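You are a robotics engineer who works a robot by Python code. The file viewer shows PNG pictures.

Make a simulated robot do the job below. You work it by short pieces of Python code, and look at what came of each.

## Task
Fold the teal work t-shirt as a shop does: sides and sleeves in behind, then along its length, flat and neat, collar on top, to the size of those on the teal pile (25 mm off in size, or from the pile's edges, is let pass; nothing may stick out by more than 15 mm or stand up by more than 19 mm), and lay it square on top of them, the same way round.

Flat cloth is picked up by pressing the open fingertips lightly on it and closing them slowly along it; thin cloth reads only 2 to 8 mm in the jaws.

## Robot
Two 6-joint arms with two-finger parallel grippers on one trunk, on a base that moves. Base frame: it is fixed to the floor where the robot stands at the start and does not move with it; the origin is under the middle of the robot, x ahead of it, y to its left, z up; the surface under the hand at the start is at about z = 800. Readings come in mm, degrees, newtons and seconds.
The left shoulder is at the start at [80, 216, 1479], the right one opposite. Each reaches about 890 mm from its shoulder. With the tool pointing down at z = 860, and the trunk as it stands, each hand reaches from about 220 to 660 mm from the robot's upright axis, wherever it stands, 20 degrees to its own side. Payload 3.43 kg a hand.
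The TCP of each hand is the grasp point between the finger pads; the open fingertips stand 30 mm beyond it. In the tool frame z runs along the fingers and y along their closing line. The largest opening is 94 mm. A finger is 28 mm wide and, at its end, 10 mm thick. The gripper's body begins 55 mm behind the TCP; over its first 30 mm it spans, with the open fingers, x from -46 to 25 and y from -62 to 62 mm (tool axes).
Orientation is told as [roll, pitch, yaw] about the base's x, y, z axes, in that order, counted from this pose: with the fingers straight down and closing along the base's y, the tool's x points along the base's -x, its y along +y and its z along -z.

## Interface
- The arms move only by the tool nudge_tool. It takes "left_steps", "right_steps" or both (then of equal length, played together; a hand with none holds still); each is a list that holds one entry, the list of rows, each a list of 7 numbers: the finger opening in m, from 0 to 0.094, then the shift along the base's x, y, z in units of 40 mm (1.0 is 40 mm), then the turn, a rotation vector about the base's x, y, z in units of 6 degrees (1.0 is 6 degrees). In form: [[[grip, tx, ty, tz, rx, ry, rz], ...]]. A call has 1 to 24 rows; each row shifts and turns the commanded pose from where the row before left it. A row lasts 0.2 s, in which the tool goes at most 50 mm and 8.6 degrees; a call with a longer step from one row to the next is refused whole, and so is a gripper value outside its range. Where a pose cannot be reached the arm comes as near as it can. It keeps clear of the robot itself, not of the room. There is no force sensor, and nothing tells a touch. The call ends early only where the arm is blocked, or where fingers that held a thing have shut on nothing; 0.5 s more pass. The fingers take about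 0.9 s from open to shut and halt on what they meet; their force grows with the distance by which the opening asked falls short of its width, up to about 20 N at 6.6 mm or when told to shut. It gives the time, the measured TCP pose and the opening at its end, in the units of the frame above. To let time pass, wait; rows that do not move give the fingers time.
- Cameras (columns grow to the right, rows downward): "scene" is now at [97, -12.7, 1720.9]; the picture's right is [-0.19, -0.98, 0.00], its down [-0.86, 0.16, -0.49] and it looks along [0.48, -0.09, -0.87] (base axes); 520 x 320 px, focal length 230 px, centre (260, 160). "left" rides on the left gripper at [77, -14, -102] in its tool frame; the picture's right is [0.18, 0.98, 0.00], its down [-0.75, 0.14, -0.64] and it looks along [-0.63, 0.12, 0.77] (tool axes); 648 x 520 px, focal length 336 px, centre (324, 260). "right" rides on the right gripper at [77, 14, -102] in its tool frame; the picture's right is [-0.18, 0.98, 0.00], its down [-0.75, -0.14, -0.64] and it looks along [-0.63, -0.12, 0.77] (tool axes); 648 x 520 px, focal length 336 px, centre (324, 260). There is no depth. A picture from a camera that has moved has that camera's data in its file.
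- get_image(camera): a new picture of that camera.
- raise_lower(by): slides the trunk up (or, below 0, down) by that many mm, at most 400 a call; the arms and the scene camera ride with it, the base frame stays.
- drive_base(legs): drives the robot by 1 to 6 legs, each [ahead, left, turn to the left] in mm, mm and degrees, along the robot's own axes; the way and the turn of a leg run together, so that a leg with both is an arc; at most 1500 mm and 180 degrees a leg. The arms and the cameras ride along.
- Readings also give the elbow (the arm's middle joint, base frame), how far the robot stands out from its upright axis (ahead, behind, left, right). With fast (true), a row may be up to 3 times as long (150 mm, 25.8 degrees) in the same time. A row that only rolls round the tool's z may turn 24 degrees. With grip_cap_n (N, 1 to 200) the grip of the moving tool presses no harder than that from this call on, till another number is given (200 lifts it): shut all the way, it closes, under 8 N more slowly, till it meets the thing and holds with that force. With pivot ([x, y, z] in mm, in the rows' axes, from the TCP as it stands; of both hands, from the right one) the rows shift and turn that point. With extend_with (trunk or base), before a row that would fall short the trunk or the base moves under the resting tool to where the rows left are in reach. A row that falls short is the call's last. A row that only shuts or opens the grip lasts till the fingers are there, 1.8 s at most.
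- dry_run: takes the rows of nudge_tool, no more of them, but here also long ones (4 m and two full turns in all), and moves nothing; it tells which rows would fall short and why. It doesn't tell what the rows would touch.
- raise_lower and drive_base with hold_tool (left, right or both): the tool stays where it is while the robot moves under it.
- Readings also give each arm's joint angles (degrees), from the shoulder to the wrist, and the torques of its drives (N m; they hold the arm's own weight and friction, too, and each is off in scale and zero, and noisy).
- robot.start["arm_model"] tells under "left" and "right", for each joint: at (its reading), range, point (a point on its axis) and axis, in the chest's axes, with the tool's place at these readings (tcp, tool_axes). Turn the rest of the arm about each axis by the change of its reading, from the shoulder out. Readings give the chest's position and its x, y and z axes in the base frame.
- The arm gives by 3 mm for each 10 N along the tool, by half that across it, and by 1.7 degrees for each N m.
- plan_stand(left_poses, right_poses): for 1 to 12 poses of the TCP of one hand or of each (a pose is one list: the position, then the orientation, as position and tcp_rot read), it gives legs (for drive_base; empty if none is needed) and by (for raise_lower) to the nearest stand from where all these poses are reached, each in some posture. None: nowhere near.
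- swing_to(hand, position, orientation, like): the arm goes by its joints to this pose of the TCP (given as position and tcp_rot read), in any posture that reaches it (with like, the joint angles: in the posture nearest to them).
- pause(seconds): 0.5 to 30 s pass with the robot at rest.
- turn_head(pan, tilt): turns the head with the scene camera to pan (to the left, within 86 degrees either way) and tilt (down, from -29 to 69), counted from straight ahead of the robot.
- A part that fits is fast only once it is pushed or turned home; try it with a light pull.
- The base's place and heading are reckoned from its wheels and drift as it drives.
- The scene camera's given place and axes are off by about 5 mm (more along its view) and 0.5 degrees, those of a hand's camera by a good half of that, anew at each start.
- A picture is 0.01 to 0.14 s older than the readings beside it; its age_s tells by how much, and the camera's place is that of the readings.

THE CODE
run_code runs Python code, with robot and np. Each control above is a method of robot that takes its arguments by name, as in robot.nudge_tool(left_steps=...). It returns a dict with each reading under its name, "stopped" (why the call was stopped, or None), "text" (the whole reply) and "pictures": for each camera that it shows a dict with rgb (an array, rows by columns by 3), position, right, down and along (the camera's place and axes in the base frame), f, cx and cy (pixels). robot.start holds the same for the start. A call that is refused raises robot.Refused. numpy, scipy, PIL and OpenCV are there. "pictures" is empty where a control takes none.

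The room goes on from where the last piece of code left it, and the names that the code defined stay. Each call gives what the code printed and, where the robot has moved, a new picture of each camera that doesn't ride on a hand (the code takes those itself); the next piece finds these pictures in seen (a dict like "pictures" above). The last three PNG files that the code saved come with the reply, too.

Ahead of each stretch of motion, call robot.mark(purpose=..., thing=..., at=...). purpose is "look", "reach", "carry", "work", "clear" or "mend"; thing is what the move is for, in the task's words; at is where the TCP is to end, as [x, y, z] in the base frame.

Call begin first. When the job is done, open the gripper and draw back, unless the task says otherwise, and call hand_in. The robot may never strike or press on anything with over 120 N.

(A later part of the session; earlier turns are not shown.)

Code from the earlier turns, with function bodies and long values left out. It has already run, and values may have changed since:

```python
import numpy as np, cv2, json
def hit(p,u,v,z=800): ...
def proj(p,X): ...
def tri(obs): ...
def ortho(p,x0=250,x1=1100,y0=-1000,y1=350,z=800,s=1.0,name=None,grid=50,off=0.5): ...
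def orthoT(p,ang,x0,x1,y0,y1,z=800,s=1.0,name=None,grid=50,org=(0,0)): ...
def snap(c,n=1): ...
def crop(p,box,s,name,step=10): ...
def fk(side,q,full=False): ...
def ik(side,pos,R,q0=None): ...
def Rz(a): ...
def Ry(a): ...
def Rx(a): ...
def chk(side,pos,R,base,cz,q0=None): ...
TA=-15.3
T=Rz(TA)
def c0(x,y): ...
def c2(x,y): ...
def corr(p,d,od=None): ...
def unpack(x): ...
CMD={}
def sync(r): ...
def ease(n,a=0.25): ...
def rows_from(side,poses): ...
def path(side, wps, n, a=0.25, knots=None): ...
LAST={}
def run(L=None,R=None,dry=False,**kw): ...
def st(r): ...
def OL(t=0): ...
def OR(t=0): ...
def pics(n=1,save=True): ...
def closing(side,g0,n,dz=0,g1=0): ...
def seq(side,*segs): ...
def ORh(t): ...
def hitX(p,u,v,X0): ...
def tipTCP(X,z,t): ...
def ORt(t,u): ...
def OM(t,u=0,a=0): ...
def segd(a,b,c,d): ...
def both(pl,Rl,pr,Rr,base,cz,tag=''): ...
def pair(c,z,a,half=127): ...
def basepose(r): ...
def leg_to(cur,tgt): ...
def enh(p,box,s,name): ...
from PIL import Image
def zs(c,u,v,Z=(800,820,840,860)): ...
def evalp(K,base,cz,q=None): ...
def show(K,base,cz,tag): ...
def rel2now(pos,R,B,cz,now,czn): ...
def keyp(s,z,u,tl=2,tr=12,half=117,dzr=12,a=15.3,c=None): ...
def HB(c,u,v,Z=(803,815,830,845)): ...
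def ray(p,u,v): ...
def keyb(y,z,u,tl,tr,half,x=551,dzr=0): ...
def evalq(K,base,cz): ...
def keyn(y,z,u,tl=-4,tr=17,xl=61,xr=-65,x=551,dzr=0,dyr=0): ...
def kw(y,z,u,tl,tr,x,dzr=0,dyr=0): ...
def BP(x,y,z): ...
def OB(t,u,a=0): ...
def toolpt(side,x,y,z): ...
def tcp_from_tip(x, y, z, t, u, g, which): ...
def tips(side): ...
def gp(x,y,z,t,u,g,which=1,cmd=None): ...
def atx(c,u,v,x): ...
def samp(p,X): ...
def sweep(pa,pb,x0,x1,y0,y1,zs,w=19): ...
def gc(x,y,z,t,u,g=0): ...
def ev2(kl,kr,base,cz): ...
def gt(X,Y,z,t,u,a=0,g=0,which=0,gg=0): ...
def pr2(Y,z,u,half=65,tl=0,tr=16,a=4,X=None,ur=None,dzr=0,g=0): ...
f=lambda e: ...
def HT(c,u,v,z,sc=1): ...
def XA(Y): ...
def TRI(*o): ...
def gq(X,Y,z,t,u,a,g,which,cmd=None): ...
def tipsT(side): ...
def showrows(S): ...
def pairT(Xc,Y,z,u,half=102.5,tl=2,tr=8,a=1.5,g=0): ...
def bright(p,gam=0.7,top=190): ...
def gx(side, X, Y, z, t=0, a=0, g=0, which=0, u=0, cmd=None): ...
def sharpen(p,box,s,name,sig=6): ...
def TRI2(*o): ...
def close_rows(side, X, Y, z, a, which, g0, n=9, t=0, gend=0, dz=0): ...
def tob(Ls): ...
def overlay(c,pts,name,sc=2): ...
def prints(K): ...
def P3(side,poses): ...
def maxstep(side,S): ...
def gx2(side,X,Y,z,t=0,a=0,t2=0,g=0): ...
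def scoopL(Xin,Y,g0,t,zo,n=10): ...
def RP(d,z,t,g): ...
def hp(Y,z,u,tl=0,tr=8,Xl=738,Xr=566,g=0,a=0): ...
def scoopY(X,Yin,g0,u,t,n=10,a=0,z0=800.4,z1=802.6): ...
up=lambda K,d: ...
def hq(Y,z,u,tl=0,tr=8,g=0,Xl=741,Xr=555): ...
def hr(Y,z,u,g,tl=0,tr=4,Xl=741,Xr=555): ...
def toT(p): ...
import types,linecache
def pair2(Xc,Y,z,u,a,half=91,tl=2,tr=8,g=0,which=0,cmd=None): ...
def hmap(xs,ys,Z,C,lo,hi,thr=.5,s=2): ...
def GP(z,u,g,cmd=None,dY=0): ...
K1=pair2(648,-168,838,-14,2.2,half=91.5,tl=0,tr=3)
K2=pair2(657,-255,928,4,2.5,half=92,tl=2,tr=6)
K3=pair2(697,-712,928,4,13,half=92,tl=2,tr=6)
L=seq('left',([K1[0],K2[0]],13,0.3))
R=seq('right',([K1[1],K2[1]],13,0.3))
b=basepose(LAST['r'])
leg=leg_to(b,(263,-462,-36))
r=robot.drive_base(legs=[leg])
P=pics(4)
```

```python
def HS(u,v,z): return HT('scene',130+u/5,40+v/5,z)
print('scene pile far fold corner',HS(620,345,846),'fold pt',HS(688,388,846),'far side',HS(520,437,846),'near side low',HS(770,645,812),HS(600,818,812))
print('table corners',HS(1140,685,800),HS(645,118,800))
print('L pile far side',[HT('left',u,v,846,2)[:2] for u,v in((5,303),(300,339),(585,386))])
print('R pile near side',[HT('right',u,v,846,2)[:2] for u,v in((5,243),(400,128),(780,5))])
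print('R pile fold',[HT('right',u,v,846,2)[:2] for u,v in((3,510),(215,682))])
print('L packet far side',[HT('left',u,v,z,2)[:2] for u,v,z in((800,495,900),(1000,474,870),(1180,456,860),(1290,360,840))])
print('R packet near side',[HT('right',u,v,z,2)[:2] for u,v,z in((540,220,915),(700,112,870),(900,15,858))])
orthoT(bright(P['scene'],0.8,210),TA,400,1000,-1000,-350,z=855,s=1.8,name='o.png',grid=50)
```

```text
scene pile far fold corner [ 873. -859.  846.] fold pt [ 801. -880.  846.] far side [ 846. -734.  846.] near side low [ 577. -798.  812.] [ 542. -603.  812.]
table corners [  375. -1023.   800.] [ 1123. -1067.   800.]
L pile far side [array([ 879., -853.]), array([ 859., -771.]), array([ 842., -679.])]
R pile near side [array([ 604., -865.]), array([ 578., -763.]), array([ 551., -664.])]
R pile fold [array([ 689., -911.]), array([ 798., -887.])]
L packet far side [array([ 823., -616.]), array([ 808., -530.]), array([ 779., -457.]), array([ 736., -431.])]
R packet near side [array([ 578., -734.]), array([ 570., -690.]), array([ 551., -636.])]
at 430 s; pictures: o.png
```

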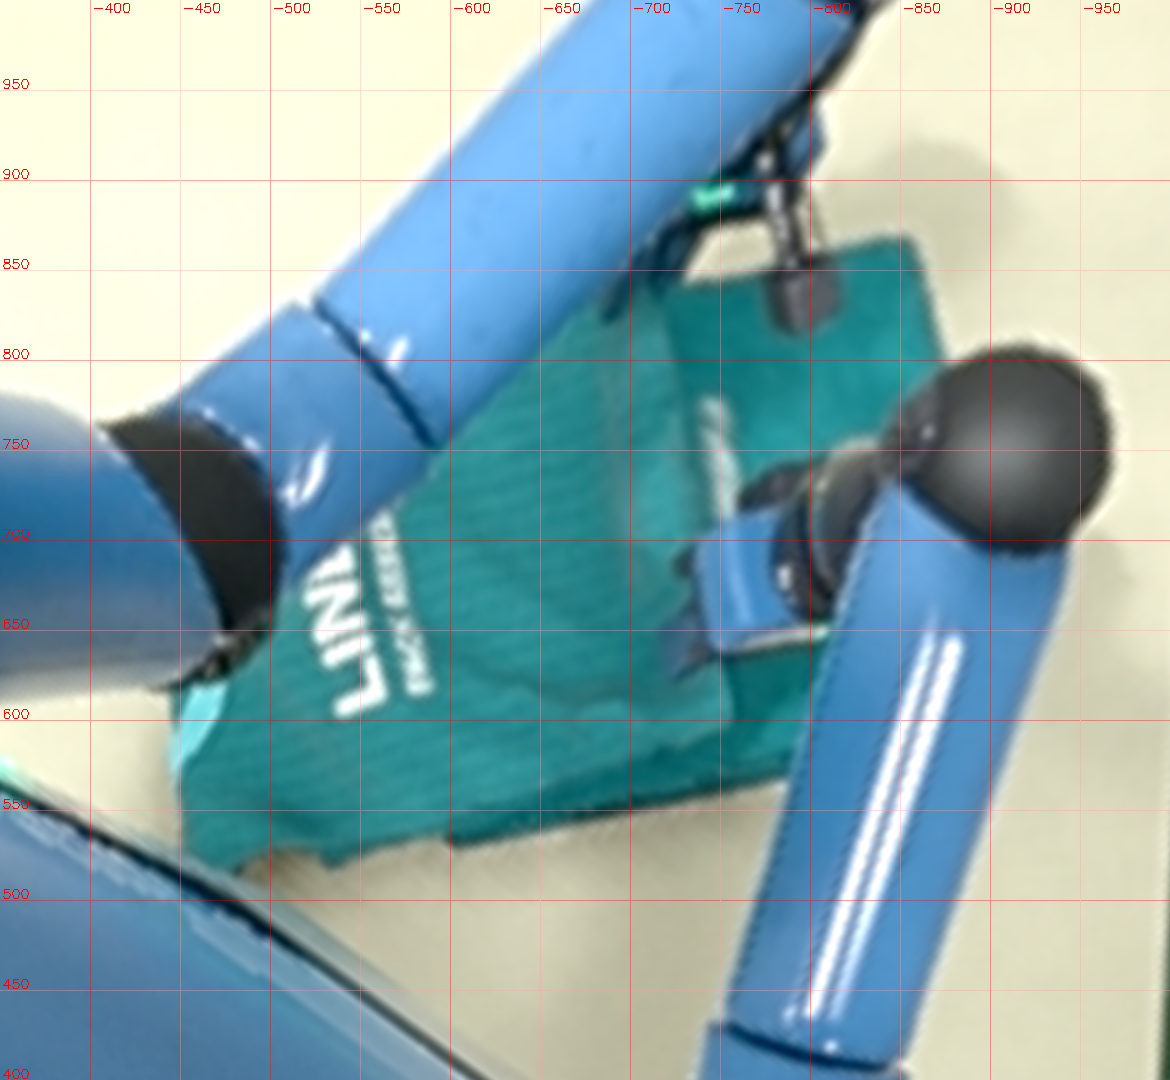

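```python
cur=[(T.T@CMD[s][0],T.T@CMD[s][1],0) for s in ('left','right')]
for bb in ((262,-600,-46),(262,-620,-46),(262,-640,-46),(262,-640,-42)):
    print(bb,f(ev2(*cur,bb,1444)),[f(ev2(*pair2(741,-870,864,u,12.6,half=92.5,tl=tl,tr=tr),bb,1444)) for u,tl,tr in ((20,2,5),(28,4,7))])
```

```text
(262, -600, -46) 0/0/gap 143 j6 -112 -101 elb 106 92 ['0/0/gap 176 j6 -94 -92 elb 38 59', '6/0/gap 183 j6 -86 -92 elb 12 52']
(262, -620, -46) 0/0/gap 136 j6 -112 -101 elb 108 92 ['0/0/gap 172 j6 -98 -92 elb 46 61', '0/0/gap 179 j6 -93 -92 elb 25 55']
(262, -640, -46) 0/0/gap 129 j6 -112 -100 elb 110 91 ['0/0/gap 169 j6 -100 -92 elb 53 63', '0/0/gap 174 j6 -99 -92 elb 38 57']
(262, -640, -42) 0/0/gap 133 j6 -111 -101 elb 108 94 ['0/0/gap 171 j6 -97 -94 elb 46 68', '0/0/gap 178 j6 -93 -94 elb 25 62']
at 430 s; pictures: none, as the robot has not moved
```

```python
b=basepose(LAST['r']);leg=leg_to(b,(259,-636,-46));print(b,leg)
r=robot.drive_base(legs=[leg],hold_tool='both');LAST['r']=r;sync(r);CMD['left'][2]=0;CMD['right'][2]=0;st(r);print(basepose(r))
Pm=P;P=pics(4);print(tipsT('left'),tipsT('right'))
Image.fromarray(bright(P['scene'],0.8,210)['rgb'][40:240,130:390]).resize((1300,1000),Image.LANCZOS).save('s.png')
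```

```text
[ 273.6 -456.   -36. ] [107.22319347834474, -145.6490627266685, -10.0]
STOPPED stopped in leg 1: the robot was blocked; the commanded pose is now the measured one
left [ 792.9 -681.6  957.5] err [0. 0. 0.] rot err [0. 0. 0.] open 8.6 tq [-0.66, 12.01, -0.58, 5.11, -0.17, 0.06, 0.07]
right [ 610.4 -717.7  957.3] err [0. 0. 0.] rot err [0. 0. 0.] open 8.3 tq [0.58, 11.54, 0.4, 7.69, 0.25, 0.04, -0.01]
t 432.5 chest [ 269.8 -477.7 1443.6]
[ 266.7 -475.4  -37.1]
(array([ 792., -675.,  928.]), array([ 794., -684.,  927.])) (array([ 611., -708.,  929.]), array([ 613., -715.,  927.]))
at 432 s; pictures: scene, l.png, r.png, s.png
```

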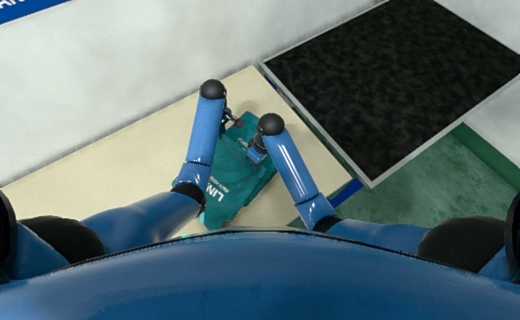

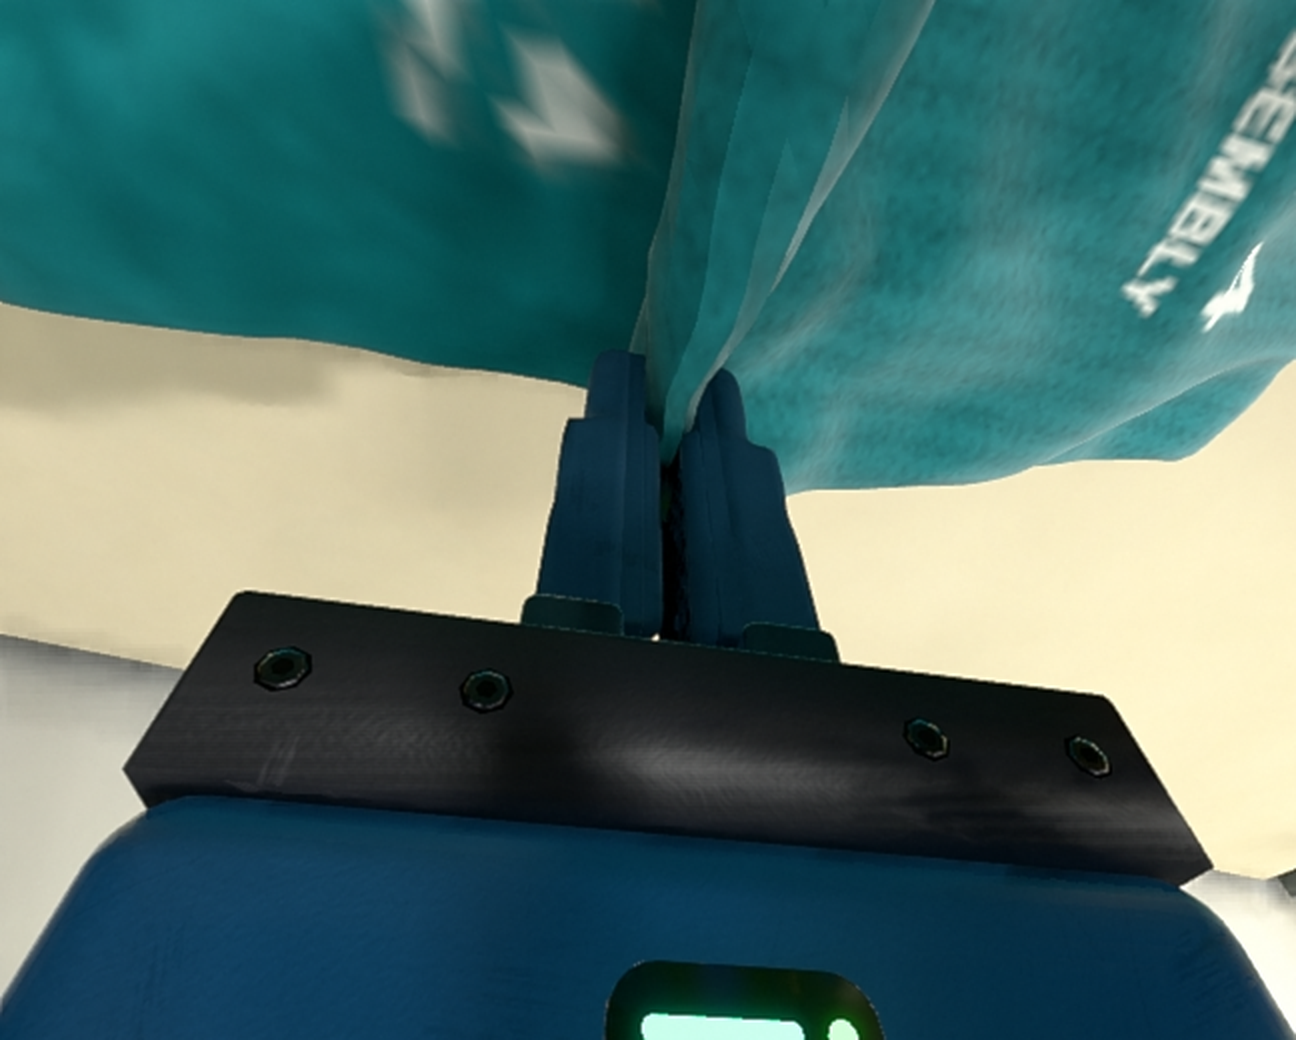

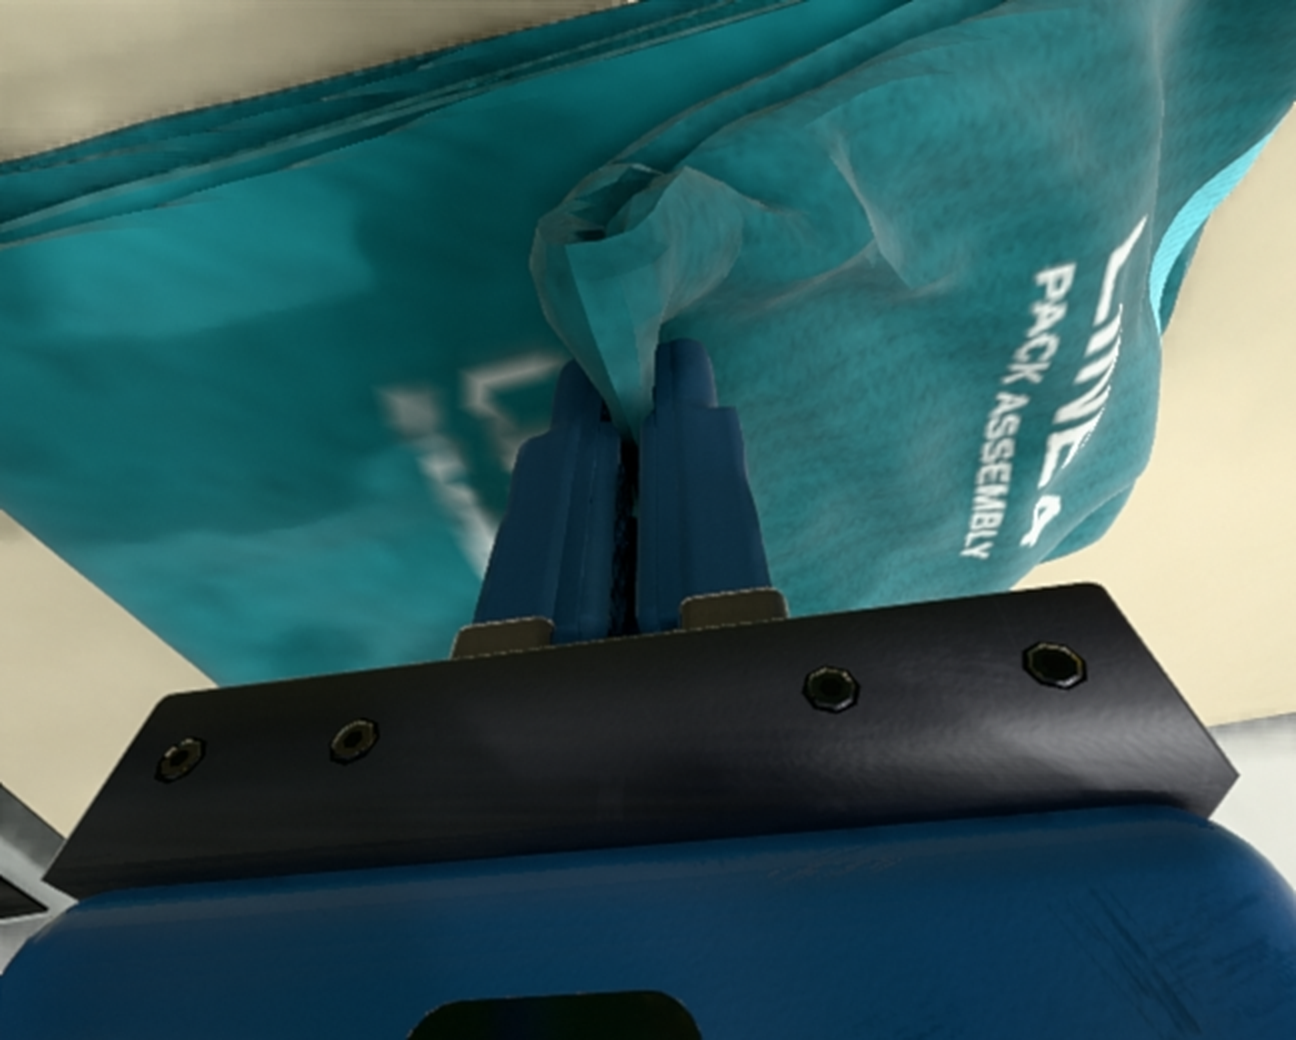

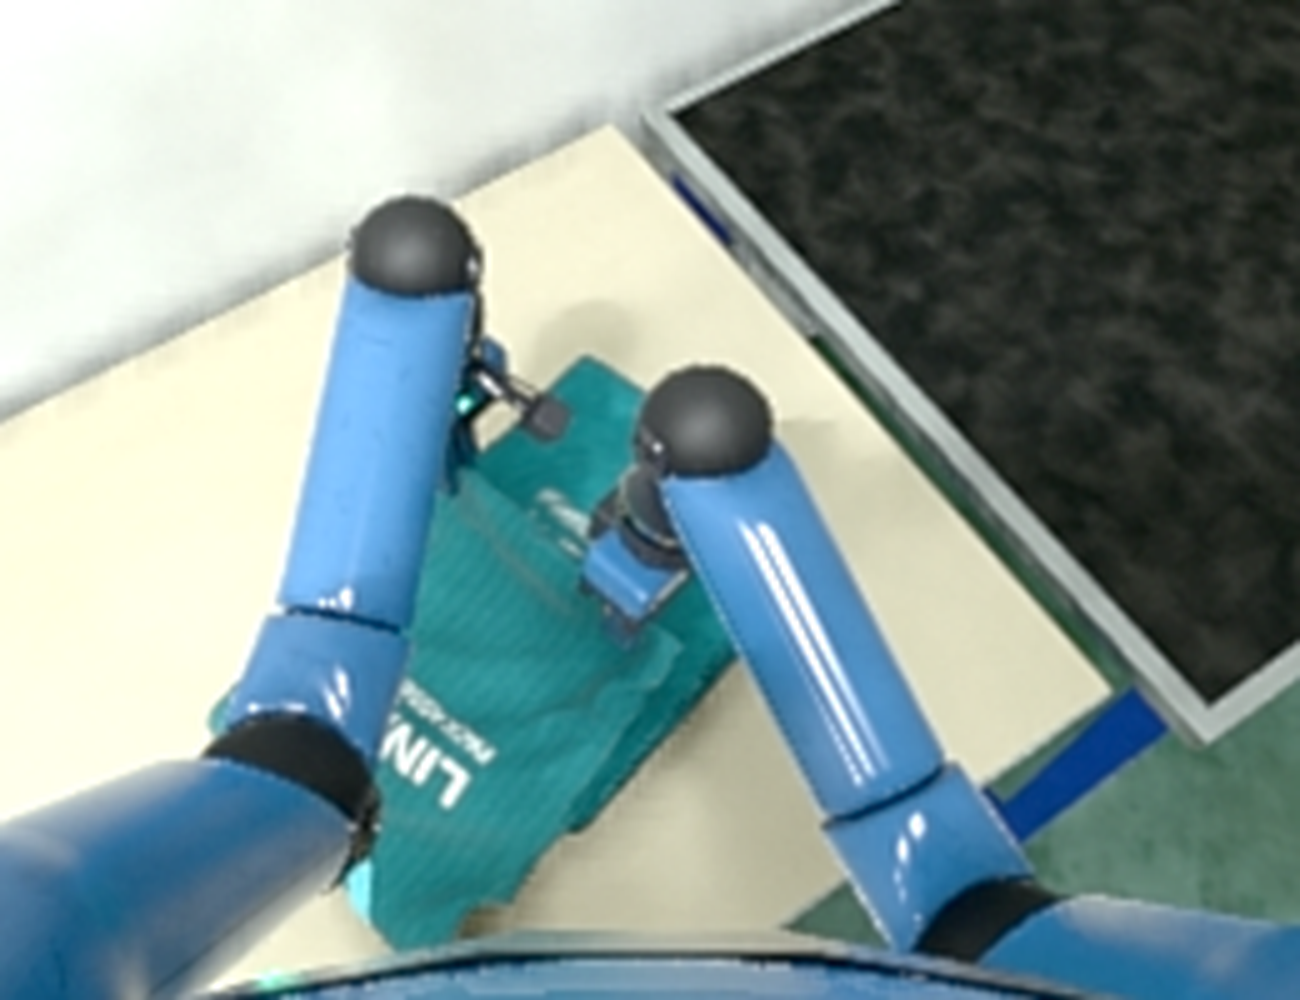

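```python
print(r['text'])
print('edge',[HT('scene',u,v,800)[:2] for u,v in((130+1108/5,40+690/5),(130+985/5,40+782/5),(130+850/5,40+882/5),(130+785/5,40+928/5))])
Image.fromarray(bright(P['scene'],0.8,230)['rgb']).resize((1560,960),Image.LANCZOS).save('s.png')
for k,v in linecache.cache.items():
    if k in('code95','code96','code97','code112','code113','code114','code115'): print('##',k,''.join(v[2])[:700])
```

```text
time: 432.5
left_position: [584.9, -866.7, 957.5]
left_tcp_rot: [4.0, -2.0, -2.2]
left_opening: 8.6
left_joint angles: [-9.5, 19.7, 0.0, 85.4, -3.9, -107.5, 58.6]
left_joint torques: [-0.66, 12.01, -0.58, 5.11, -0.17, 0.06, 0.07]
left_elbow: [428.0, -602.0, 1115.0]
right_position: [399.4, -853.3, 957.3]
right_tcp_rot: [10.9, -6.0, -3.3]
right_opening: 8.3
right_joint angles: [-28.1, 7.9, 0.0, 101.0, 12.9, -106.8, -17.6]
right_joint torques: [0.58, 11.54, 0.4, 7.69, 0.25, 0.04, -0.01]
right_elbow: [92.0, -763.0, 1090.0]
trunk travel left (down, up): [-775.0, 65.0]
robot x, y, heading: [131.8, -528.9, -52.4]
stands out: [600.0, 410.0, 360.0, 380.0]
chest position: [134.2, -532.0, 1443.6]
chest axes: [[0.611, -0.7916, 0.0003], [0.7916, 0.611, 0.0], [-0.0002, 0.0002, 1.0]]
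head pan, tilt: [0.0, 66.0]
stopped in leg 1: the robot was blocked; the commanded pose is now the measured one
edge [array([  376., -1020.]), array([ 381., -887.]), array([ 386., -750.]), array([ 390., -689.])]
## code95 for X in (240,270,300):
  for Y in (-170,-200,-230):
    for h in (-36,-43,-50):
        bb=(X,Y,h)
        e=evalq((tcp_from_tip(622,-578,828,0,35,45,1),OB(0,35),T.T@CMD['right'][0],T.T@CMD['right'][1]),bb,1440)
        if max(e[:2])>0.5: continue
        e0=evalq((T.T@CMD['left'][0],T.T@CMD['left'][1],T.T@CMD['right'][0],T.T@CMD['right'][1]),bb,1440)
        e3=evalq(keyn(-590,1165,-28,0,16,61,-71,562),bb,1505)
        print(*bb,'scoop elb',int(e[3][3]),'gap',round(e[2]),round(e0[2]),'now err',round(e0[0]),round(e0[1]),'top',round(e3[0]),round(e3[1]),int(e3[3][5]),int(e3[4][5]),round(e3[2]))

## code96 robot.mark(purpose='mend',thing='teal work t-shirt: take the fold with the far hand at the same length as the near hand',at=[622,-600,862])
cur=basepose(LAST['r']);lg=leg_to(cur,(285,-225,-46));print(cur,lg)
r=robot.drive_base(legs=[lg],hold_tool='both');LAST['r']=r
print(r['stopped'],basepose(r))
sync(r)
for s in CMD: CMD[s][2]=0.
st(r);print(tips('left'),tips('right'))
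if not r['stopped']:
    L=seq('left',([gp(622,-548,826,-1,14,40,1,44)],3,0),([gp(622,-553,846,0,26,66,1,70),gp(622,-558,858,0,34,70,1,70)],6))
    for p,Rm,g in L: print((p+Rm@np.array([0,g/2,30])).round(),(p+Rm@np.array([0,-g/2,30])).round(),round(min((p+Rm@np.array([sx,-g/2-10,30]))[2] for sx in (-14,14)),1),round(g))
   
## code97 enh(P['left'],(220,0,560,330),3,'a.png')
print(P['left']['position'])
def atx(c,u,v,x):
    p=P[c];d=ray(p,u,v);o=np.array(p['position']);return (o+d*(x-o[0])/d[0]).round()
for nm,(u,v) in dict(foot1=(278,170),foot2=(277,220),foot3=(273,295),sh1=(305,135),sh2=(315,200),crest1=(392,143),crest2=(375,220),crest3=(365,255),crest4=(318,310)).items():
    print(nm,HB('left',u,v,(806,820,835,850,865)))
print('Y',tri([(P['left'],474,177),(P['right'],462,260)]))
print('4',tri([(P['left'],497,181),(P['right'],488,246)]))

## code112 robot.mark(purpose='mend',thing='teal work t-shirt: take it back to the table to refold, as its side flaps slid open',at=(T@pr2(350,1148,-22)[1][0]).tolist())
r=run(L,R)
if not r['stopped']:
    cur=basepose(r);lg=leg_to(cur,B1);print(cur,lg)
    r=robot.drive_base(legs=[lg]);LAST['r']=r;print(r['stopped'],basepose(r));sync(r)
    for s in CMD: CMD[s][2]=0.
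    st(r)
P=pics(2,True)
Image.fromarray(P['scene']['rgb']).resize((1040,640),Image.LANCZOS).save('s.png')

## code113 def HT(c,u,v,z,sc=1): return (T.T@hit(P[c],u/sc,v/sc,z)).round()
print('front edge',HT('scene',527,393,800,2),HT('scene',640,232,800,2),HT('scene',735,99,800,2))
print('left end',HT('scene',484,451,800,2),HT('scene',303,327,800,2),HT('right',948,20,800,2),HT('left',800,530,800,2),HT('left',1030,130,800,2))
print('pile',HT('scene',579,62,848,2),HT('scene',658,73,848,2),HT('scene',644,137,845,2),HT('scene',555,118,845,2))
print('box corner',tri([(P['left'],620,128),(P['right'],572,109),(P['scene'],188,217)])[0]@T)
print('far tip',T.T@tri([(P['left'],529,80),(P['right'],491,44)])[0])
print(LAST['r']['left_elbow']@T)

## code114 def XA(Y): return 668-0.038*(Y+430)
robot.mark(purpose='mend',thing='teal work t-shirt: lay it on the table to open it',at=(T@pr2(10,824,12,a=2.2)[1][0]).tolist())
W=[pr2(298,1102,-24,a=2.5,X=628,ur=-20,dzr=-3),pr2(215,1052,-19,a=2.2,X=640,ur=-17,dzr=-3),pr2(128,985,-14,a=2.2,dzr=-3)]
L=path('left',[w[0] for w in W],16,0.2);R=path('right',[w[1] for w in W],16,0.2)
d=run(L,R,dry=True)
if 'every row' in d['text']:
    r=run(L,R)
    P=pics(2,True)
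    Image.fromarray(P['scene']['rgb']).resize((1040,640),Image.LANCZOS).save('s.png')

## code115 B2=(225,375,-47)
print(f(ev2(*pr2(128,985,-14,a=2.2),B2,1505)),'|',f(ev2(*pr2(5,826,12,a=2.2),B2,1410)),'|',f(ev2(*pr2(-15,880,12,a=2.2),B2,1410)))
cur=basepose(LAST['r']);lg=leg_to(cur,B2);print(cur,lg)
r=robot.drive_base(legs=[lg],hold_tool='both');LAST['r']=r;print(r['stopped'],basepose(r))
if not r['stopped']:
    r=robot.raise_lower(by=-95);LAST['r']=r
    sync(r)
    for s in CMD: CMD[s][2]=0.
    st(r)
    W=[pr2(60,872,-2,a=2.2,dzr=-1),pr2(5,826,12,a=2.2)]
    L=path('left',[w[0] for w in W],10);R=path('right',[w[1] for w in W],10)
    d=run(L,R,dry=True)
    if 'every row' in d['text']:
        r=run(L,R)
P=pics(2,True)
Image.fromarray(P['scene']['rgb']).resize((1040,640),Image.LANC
at 432 s; pictures: s.png
```

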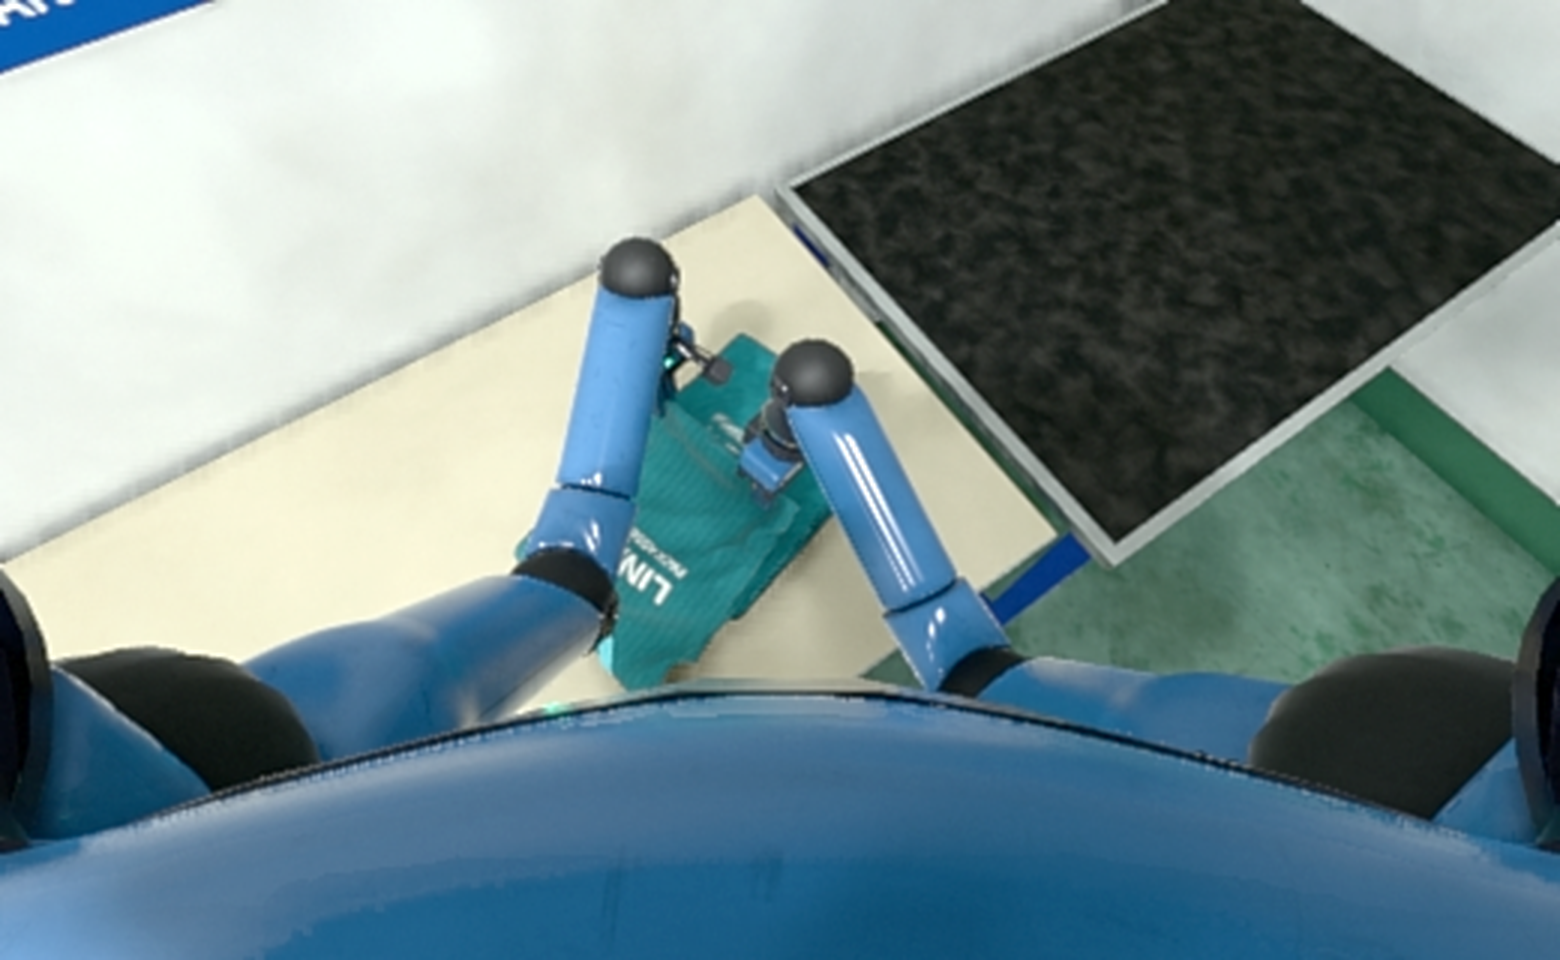

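```python
cands={}
for n,v in list(globals().items()):
    if isinstance(v,dict):
        if 'rgb' in v and getattr(v['rgb'],'shape',(0,))[0]==320: cands[n]=v
        elif 'scene' in v and isinstance(v['scene'],dict) and 'rgb' in v['scene']: cands[n]=v['scene']
        elif 'pictures' in v and isinstance(v['pictures'],dict) and 'scene' in v['pictures']: cands[n]=v['pictures']['scene']
cands['start']=robot.start['pictures']['scene']
for n,v in cands.items(): print(n,(T.T@np.array(v['position'])).round(),(T.T@np.array(v['along'])).round(2))
```

```text
seen [ 342. -532. 1680.] [ 0.3 -0.2 -0.9]
P [ 341. -533. 1687.] [ 0.3 -0.2 -0.9]
P0 [  97.   13. 1721.] [ 0.5  0.  -0.9]
S0 [  97.   13. 1721.] [ 0.5  0.  -0.9]
S1 [ 188.  -49. 1721.] [ 0.5 -0.1 -0.9]
S0c [  97.   13. 1727.] [ 0.5  0.  -0.9]
S1c [ 186.  -50. 1729.] [ 0.5 -0.1 -0.9]
V2 [ 189.  -53. 1637.] [ 0.5 -0.1 -0.9]
S2 [ 190.  -52. 1631.] [ 0.5 -0.1 -0.9]
V [ 204.  -20. 1655.] [ 0.4 -0.3 -0.9]
V3 [ 188.  -53. 1639.] [ 0.5 -0.1 -0.9]
V4 [ 286.  -53. 1663.] [ 0.5 -0.1 -0.9]
S2c [ 189.  -53. 1639.] [ 0.5 -0.1 -0.9]
S5 [ 286.  -53. 1663.] [ 0.5 -0.1 -0.9]
S6 [ 206.  -22. 1663.] [ 0.4 -0.3 -0.9]
Pold [ 310. -154. 1660.] [ 0.3 -0.4 -0.9]
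Pa [ 198.  -49. 1743.] [ 0.4  0.  -0.9]
Pb [ 198.  -49. 1743.] [ 0.4  0.  -0.9]
Pc [ 361.  -47. 1687.] [ 0.4  0.  -0.9]
Pd [ 361.  -46. 1687.] [ 0.4  0.  -0.9]
Pe [ 361.  -47. 1687.] [ 0.4  0.  -0.9]
Pf [ 361.  -47. 1687.] [ 0.4  0.  -0.9]
Pg [ 361.  -47. 1687.] [ 0.4  0.  -0.9]
Ph [ 344.  334. 1687.] [ 0.3 -0.3 -0.9]
Pi [ 333. -188. 1687.] [ 0.3 -0.3 -0.9]
Pj [ 333. -188. 1687.] [ 0.3 -0.3 -0.9]
Pk [ 333. -188. 1687.] [ 0.3 -0.3 -0.9]
Pl [ 336.   -5. 1687.] [ 0.3 -0.3 -0.9]
Pm [ 344. -513. 1687.] [ 0.3 -0.2 -0.9]
start [  97.   13. 1721.] [ 0.5  0.  -0.9]
at 432 s; pictures: none, as the robot has not moved
```

```python
def big(v): return np.array(Image.fromarray(bright(v,0.6,230)['rgb']).resize((1040,640),Image.LANCZOS))
Image.fromarray(np.vstack([big(cands['S0c']),big(cands['S6'])])).save('a.png')
Image.fromarray(np.vstack([big(cands['Ph']),big(cands['Pold'])])).save('b.png')
```

```text
at 432 s; pictures: a.png, b.png
```

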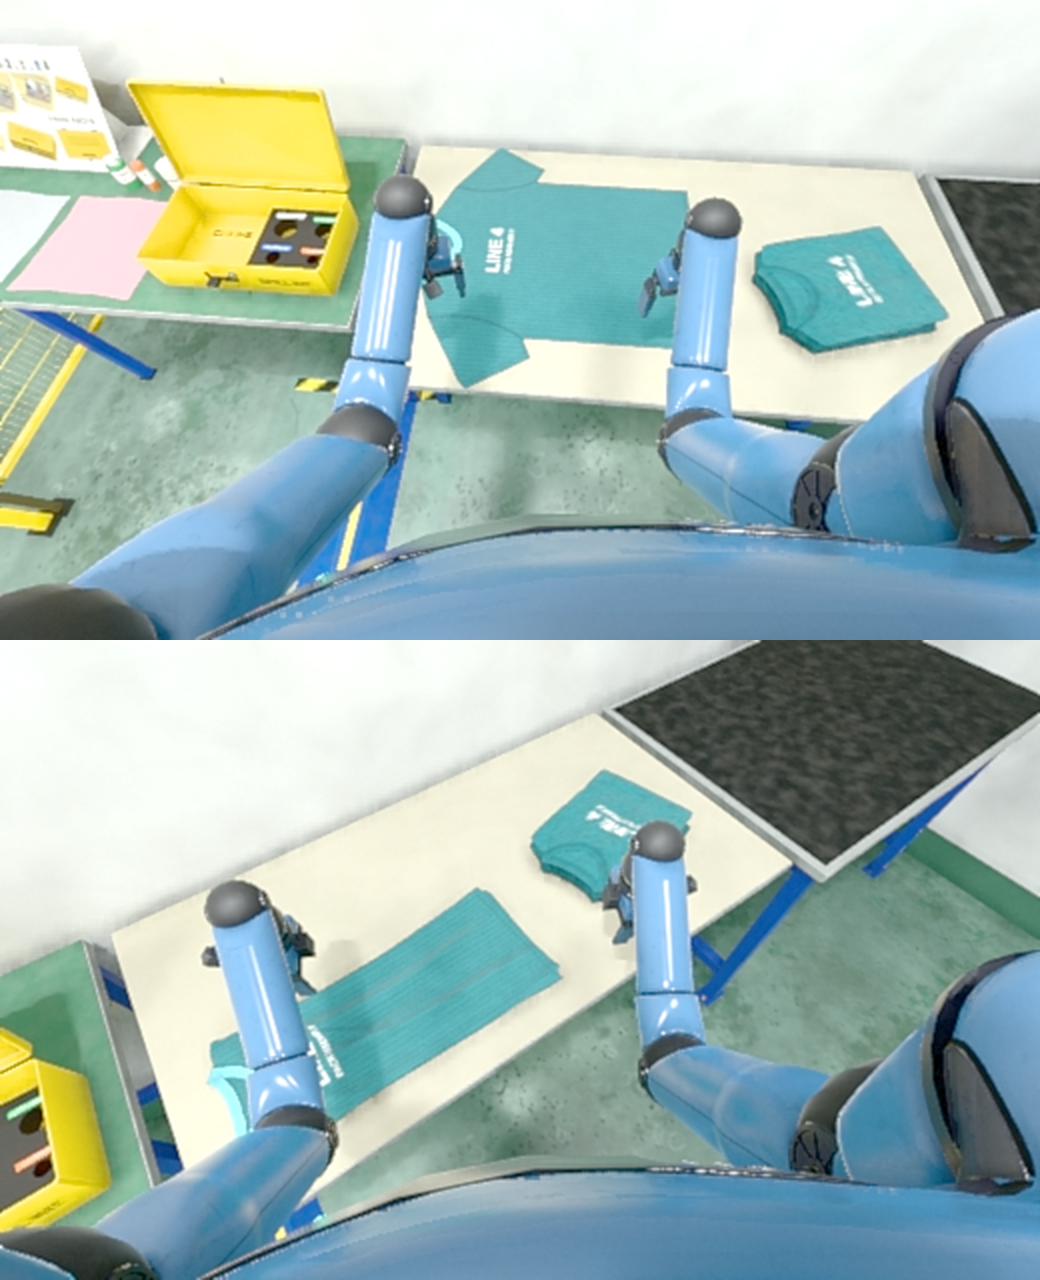

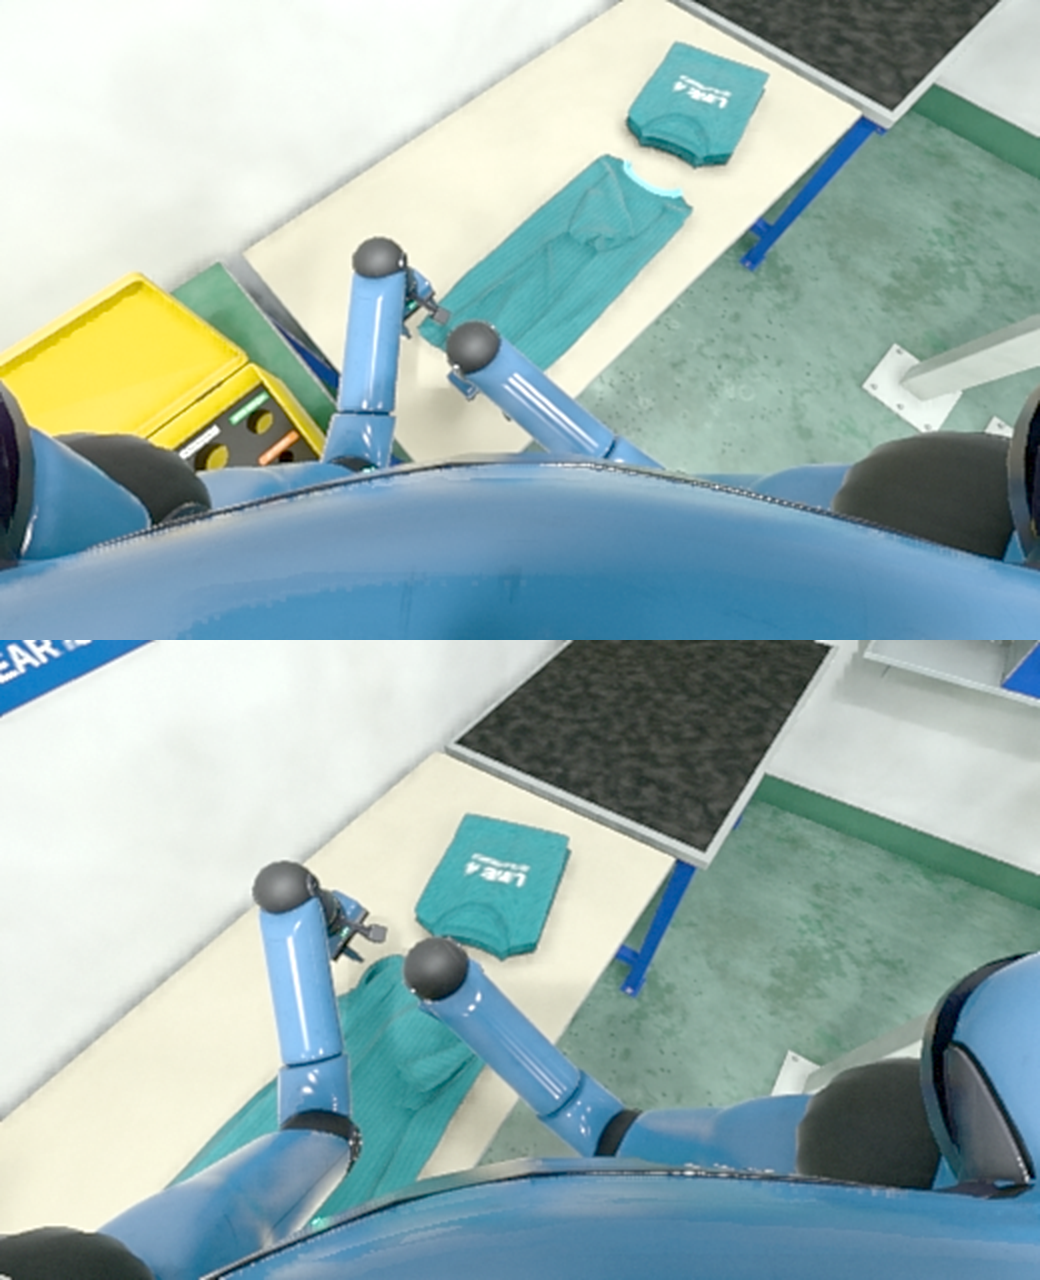

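```python
cur=[(T.T@CMD[s][0],T.T@CMD[s][1],0) for s in ('left','right')]
for bb in ((242,-620,-46),(242,-640,-46),(236,-640,-46),(242,-640,-50)):
  for cz in (1444,1414):
    print(bb,cz,f(ev2(*cur,bb,cz)),[f(ev2(*pair2(741,-870,864,u,12.6,half=92.5,tl=tl,tr=tr),bb,cz)) for u,tl,tr in ((20,3,5),(28,6,8))])
```

```text
(242, -620, -46) 1444 0/0/gap 132 j6 -111 -99 elb 105 87 ['0/0/gap 168 j6 -94 -90 elb 40 54', '2/0/gap 177 j6 -85 -89 elb 12 49']
(242, -620, -46) 1414 5/0/gap 129 j6 -114 -104 elb 109 91 ['0/0/gap 165 j6 -101 -95 elb 50 61', '0/0/gap 170 j6 -99 -95 elb 34 57']
(242, -640, -46) 1444 0/0/gap 125 j6 -111 -99 elb 107 86 ['0/0/gap 164 j6 -97 -90 elb 48 56', '0/0/gap 171 j6 -94 -89 elb 31 51']
(242, -640, -46) 1414 5/0/gap 122 j6 -114 -103 elb 111 91 ['0/0/gap 161 j6 -103 -95 elb 56 63', '0/0/gap 166 j6 -103 -95 elb 43 59']
(236, -640, -46) 1444 0/0/gap 124 j6 -111 -98 elb 106 85 ['0/0/gap 164 j6 -96 -89 elb 46 54', '0/0/gap 171 j6 -92 -88 elb 27 49']
(236, -640, -46) 1414 5/0/gap 121 j6 -114 -103 elb 110 89 ['0/0/gap 161 j6 -103 -95 elb 54 61', '0/0/gap 166 j6 -101 -94 elb 41 57']
(242, -640, -50) 1444 0/0/gap 120 j6 -111 -98 elb 109 83 ['0/0/gap 162 j6 -99 -88 elb 54 50', '0/0/gap 167 j6 -98 -86 elb 41 44']
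(242, -640, -50) 1414 6/0/gap 117 j6 -114 -103 elb 113 88 ['0/0/gap 159 j6 -105 -93 elb 61 58', '0/0/gap 163 j6 -105 -93 elb 51 53']
at 432 s; pictures: none, as the robot has not moved
```

```python
b=basepose(LAST['r'])
KA=pair2(719,-768,915,8,12.6,half=92.5,tl=3,tr=6)
print(f(ev2(*KA,b,1444)),f(ev2(*KA,(242,-636,-46),1444)))
L=seq('left',([KA[0]],8,0.35));R=seq('right',([KA[1]],8,0.35))
r=run(L,R,dry=True)
if 'every row' in r['text']:
    robot.mark(purpose='carry',thing='folded teal work t-shirt onto the teal pile',at=[float(v) for v in T@pair2(741,-870,864,25,12.6)[0][0]])
    r=run(L,R);Pn=P;P=pics(4);print(tipsT('left'),tipsT('right'))
    Image.fromarray(bright(P['scene'],0.8,210)['rgb'][40:240,130:390]).resize((1300,1000),Image.LANCZOS).save('s.png')
```

```text
0/0/gap 176 j6 -99 -103 elb 59 92 0/0/gap 138 j6 -109 -98 elb 94 83
every row is in reach
left [ 808.6 -751.9  944.9] err [-0.1  0.3  0.2] rot err [-0.3  0.2  0.1] open 8.5 tq [-0.92, 14.33, -0.85, 5.01, -0.16, -0.12, -0.02]
right [ 626.8 -792.7  944.9] err [0.2 0.2 0.4] rot err [0.3 0.1 0.2] open 8.3 tq [0.5, 13.1, 0.5, 7.79, 0.09, 0.09, -0.03]
t 434.3 chest [ 269.9 -477.5 1443.7]
(array([ 808., -744.,  916.]), array([ 810., -752.,  915.])) (array([ 628., -784.,  916.]), array([ 630., -792.,  915.]))
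at 435 s; pictures: scene, l.png, r.png, s.png
```

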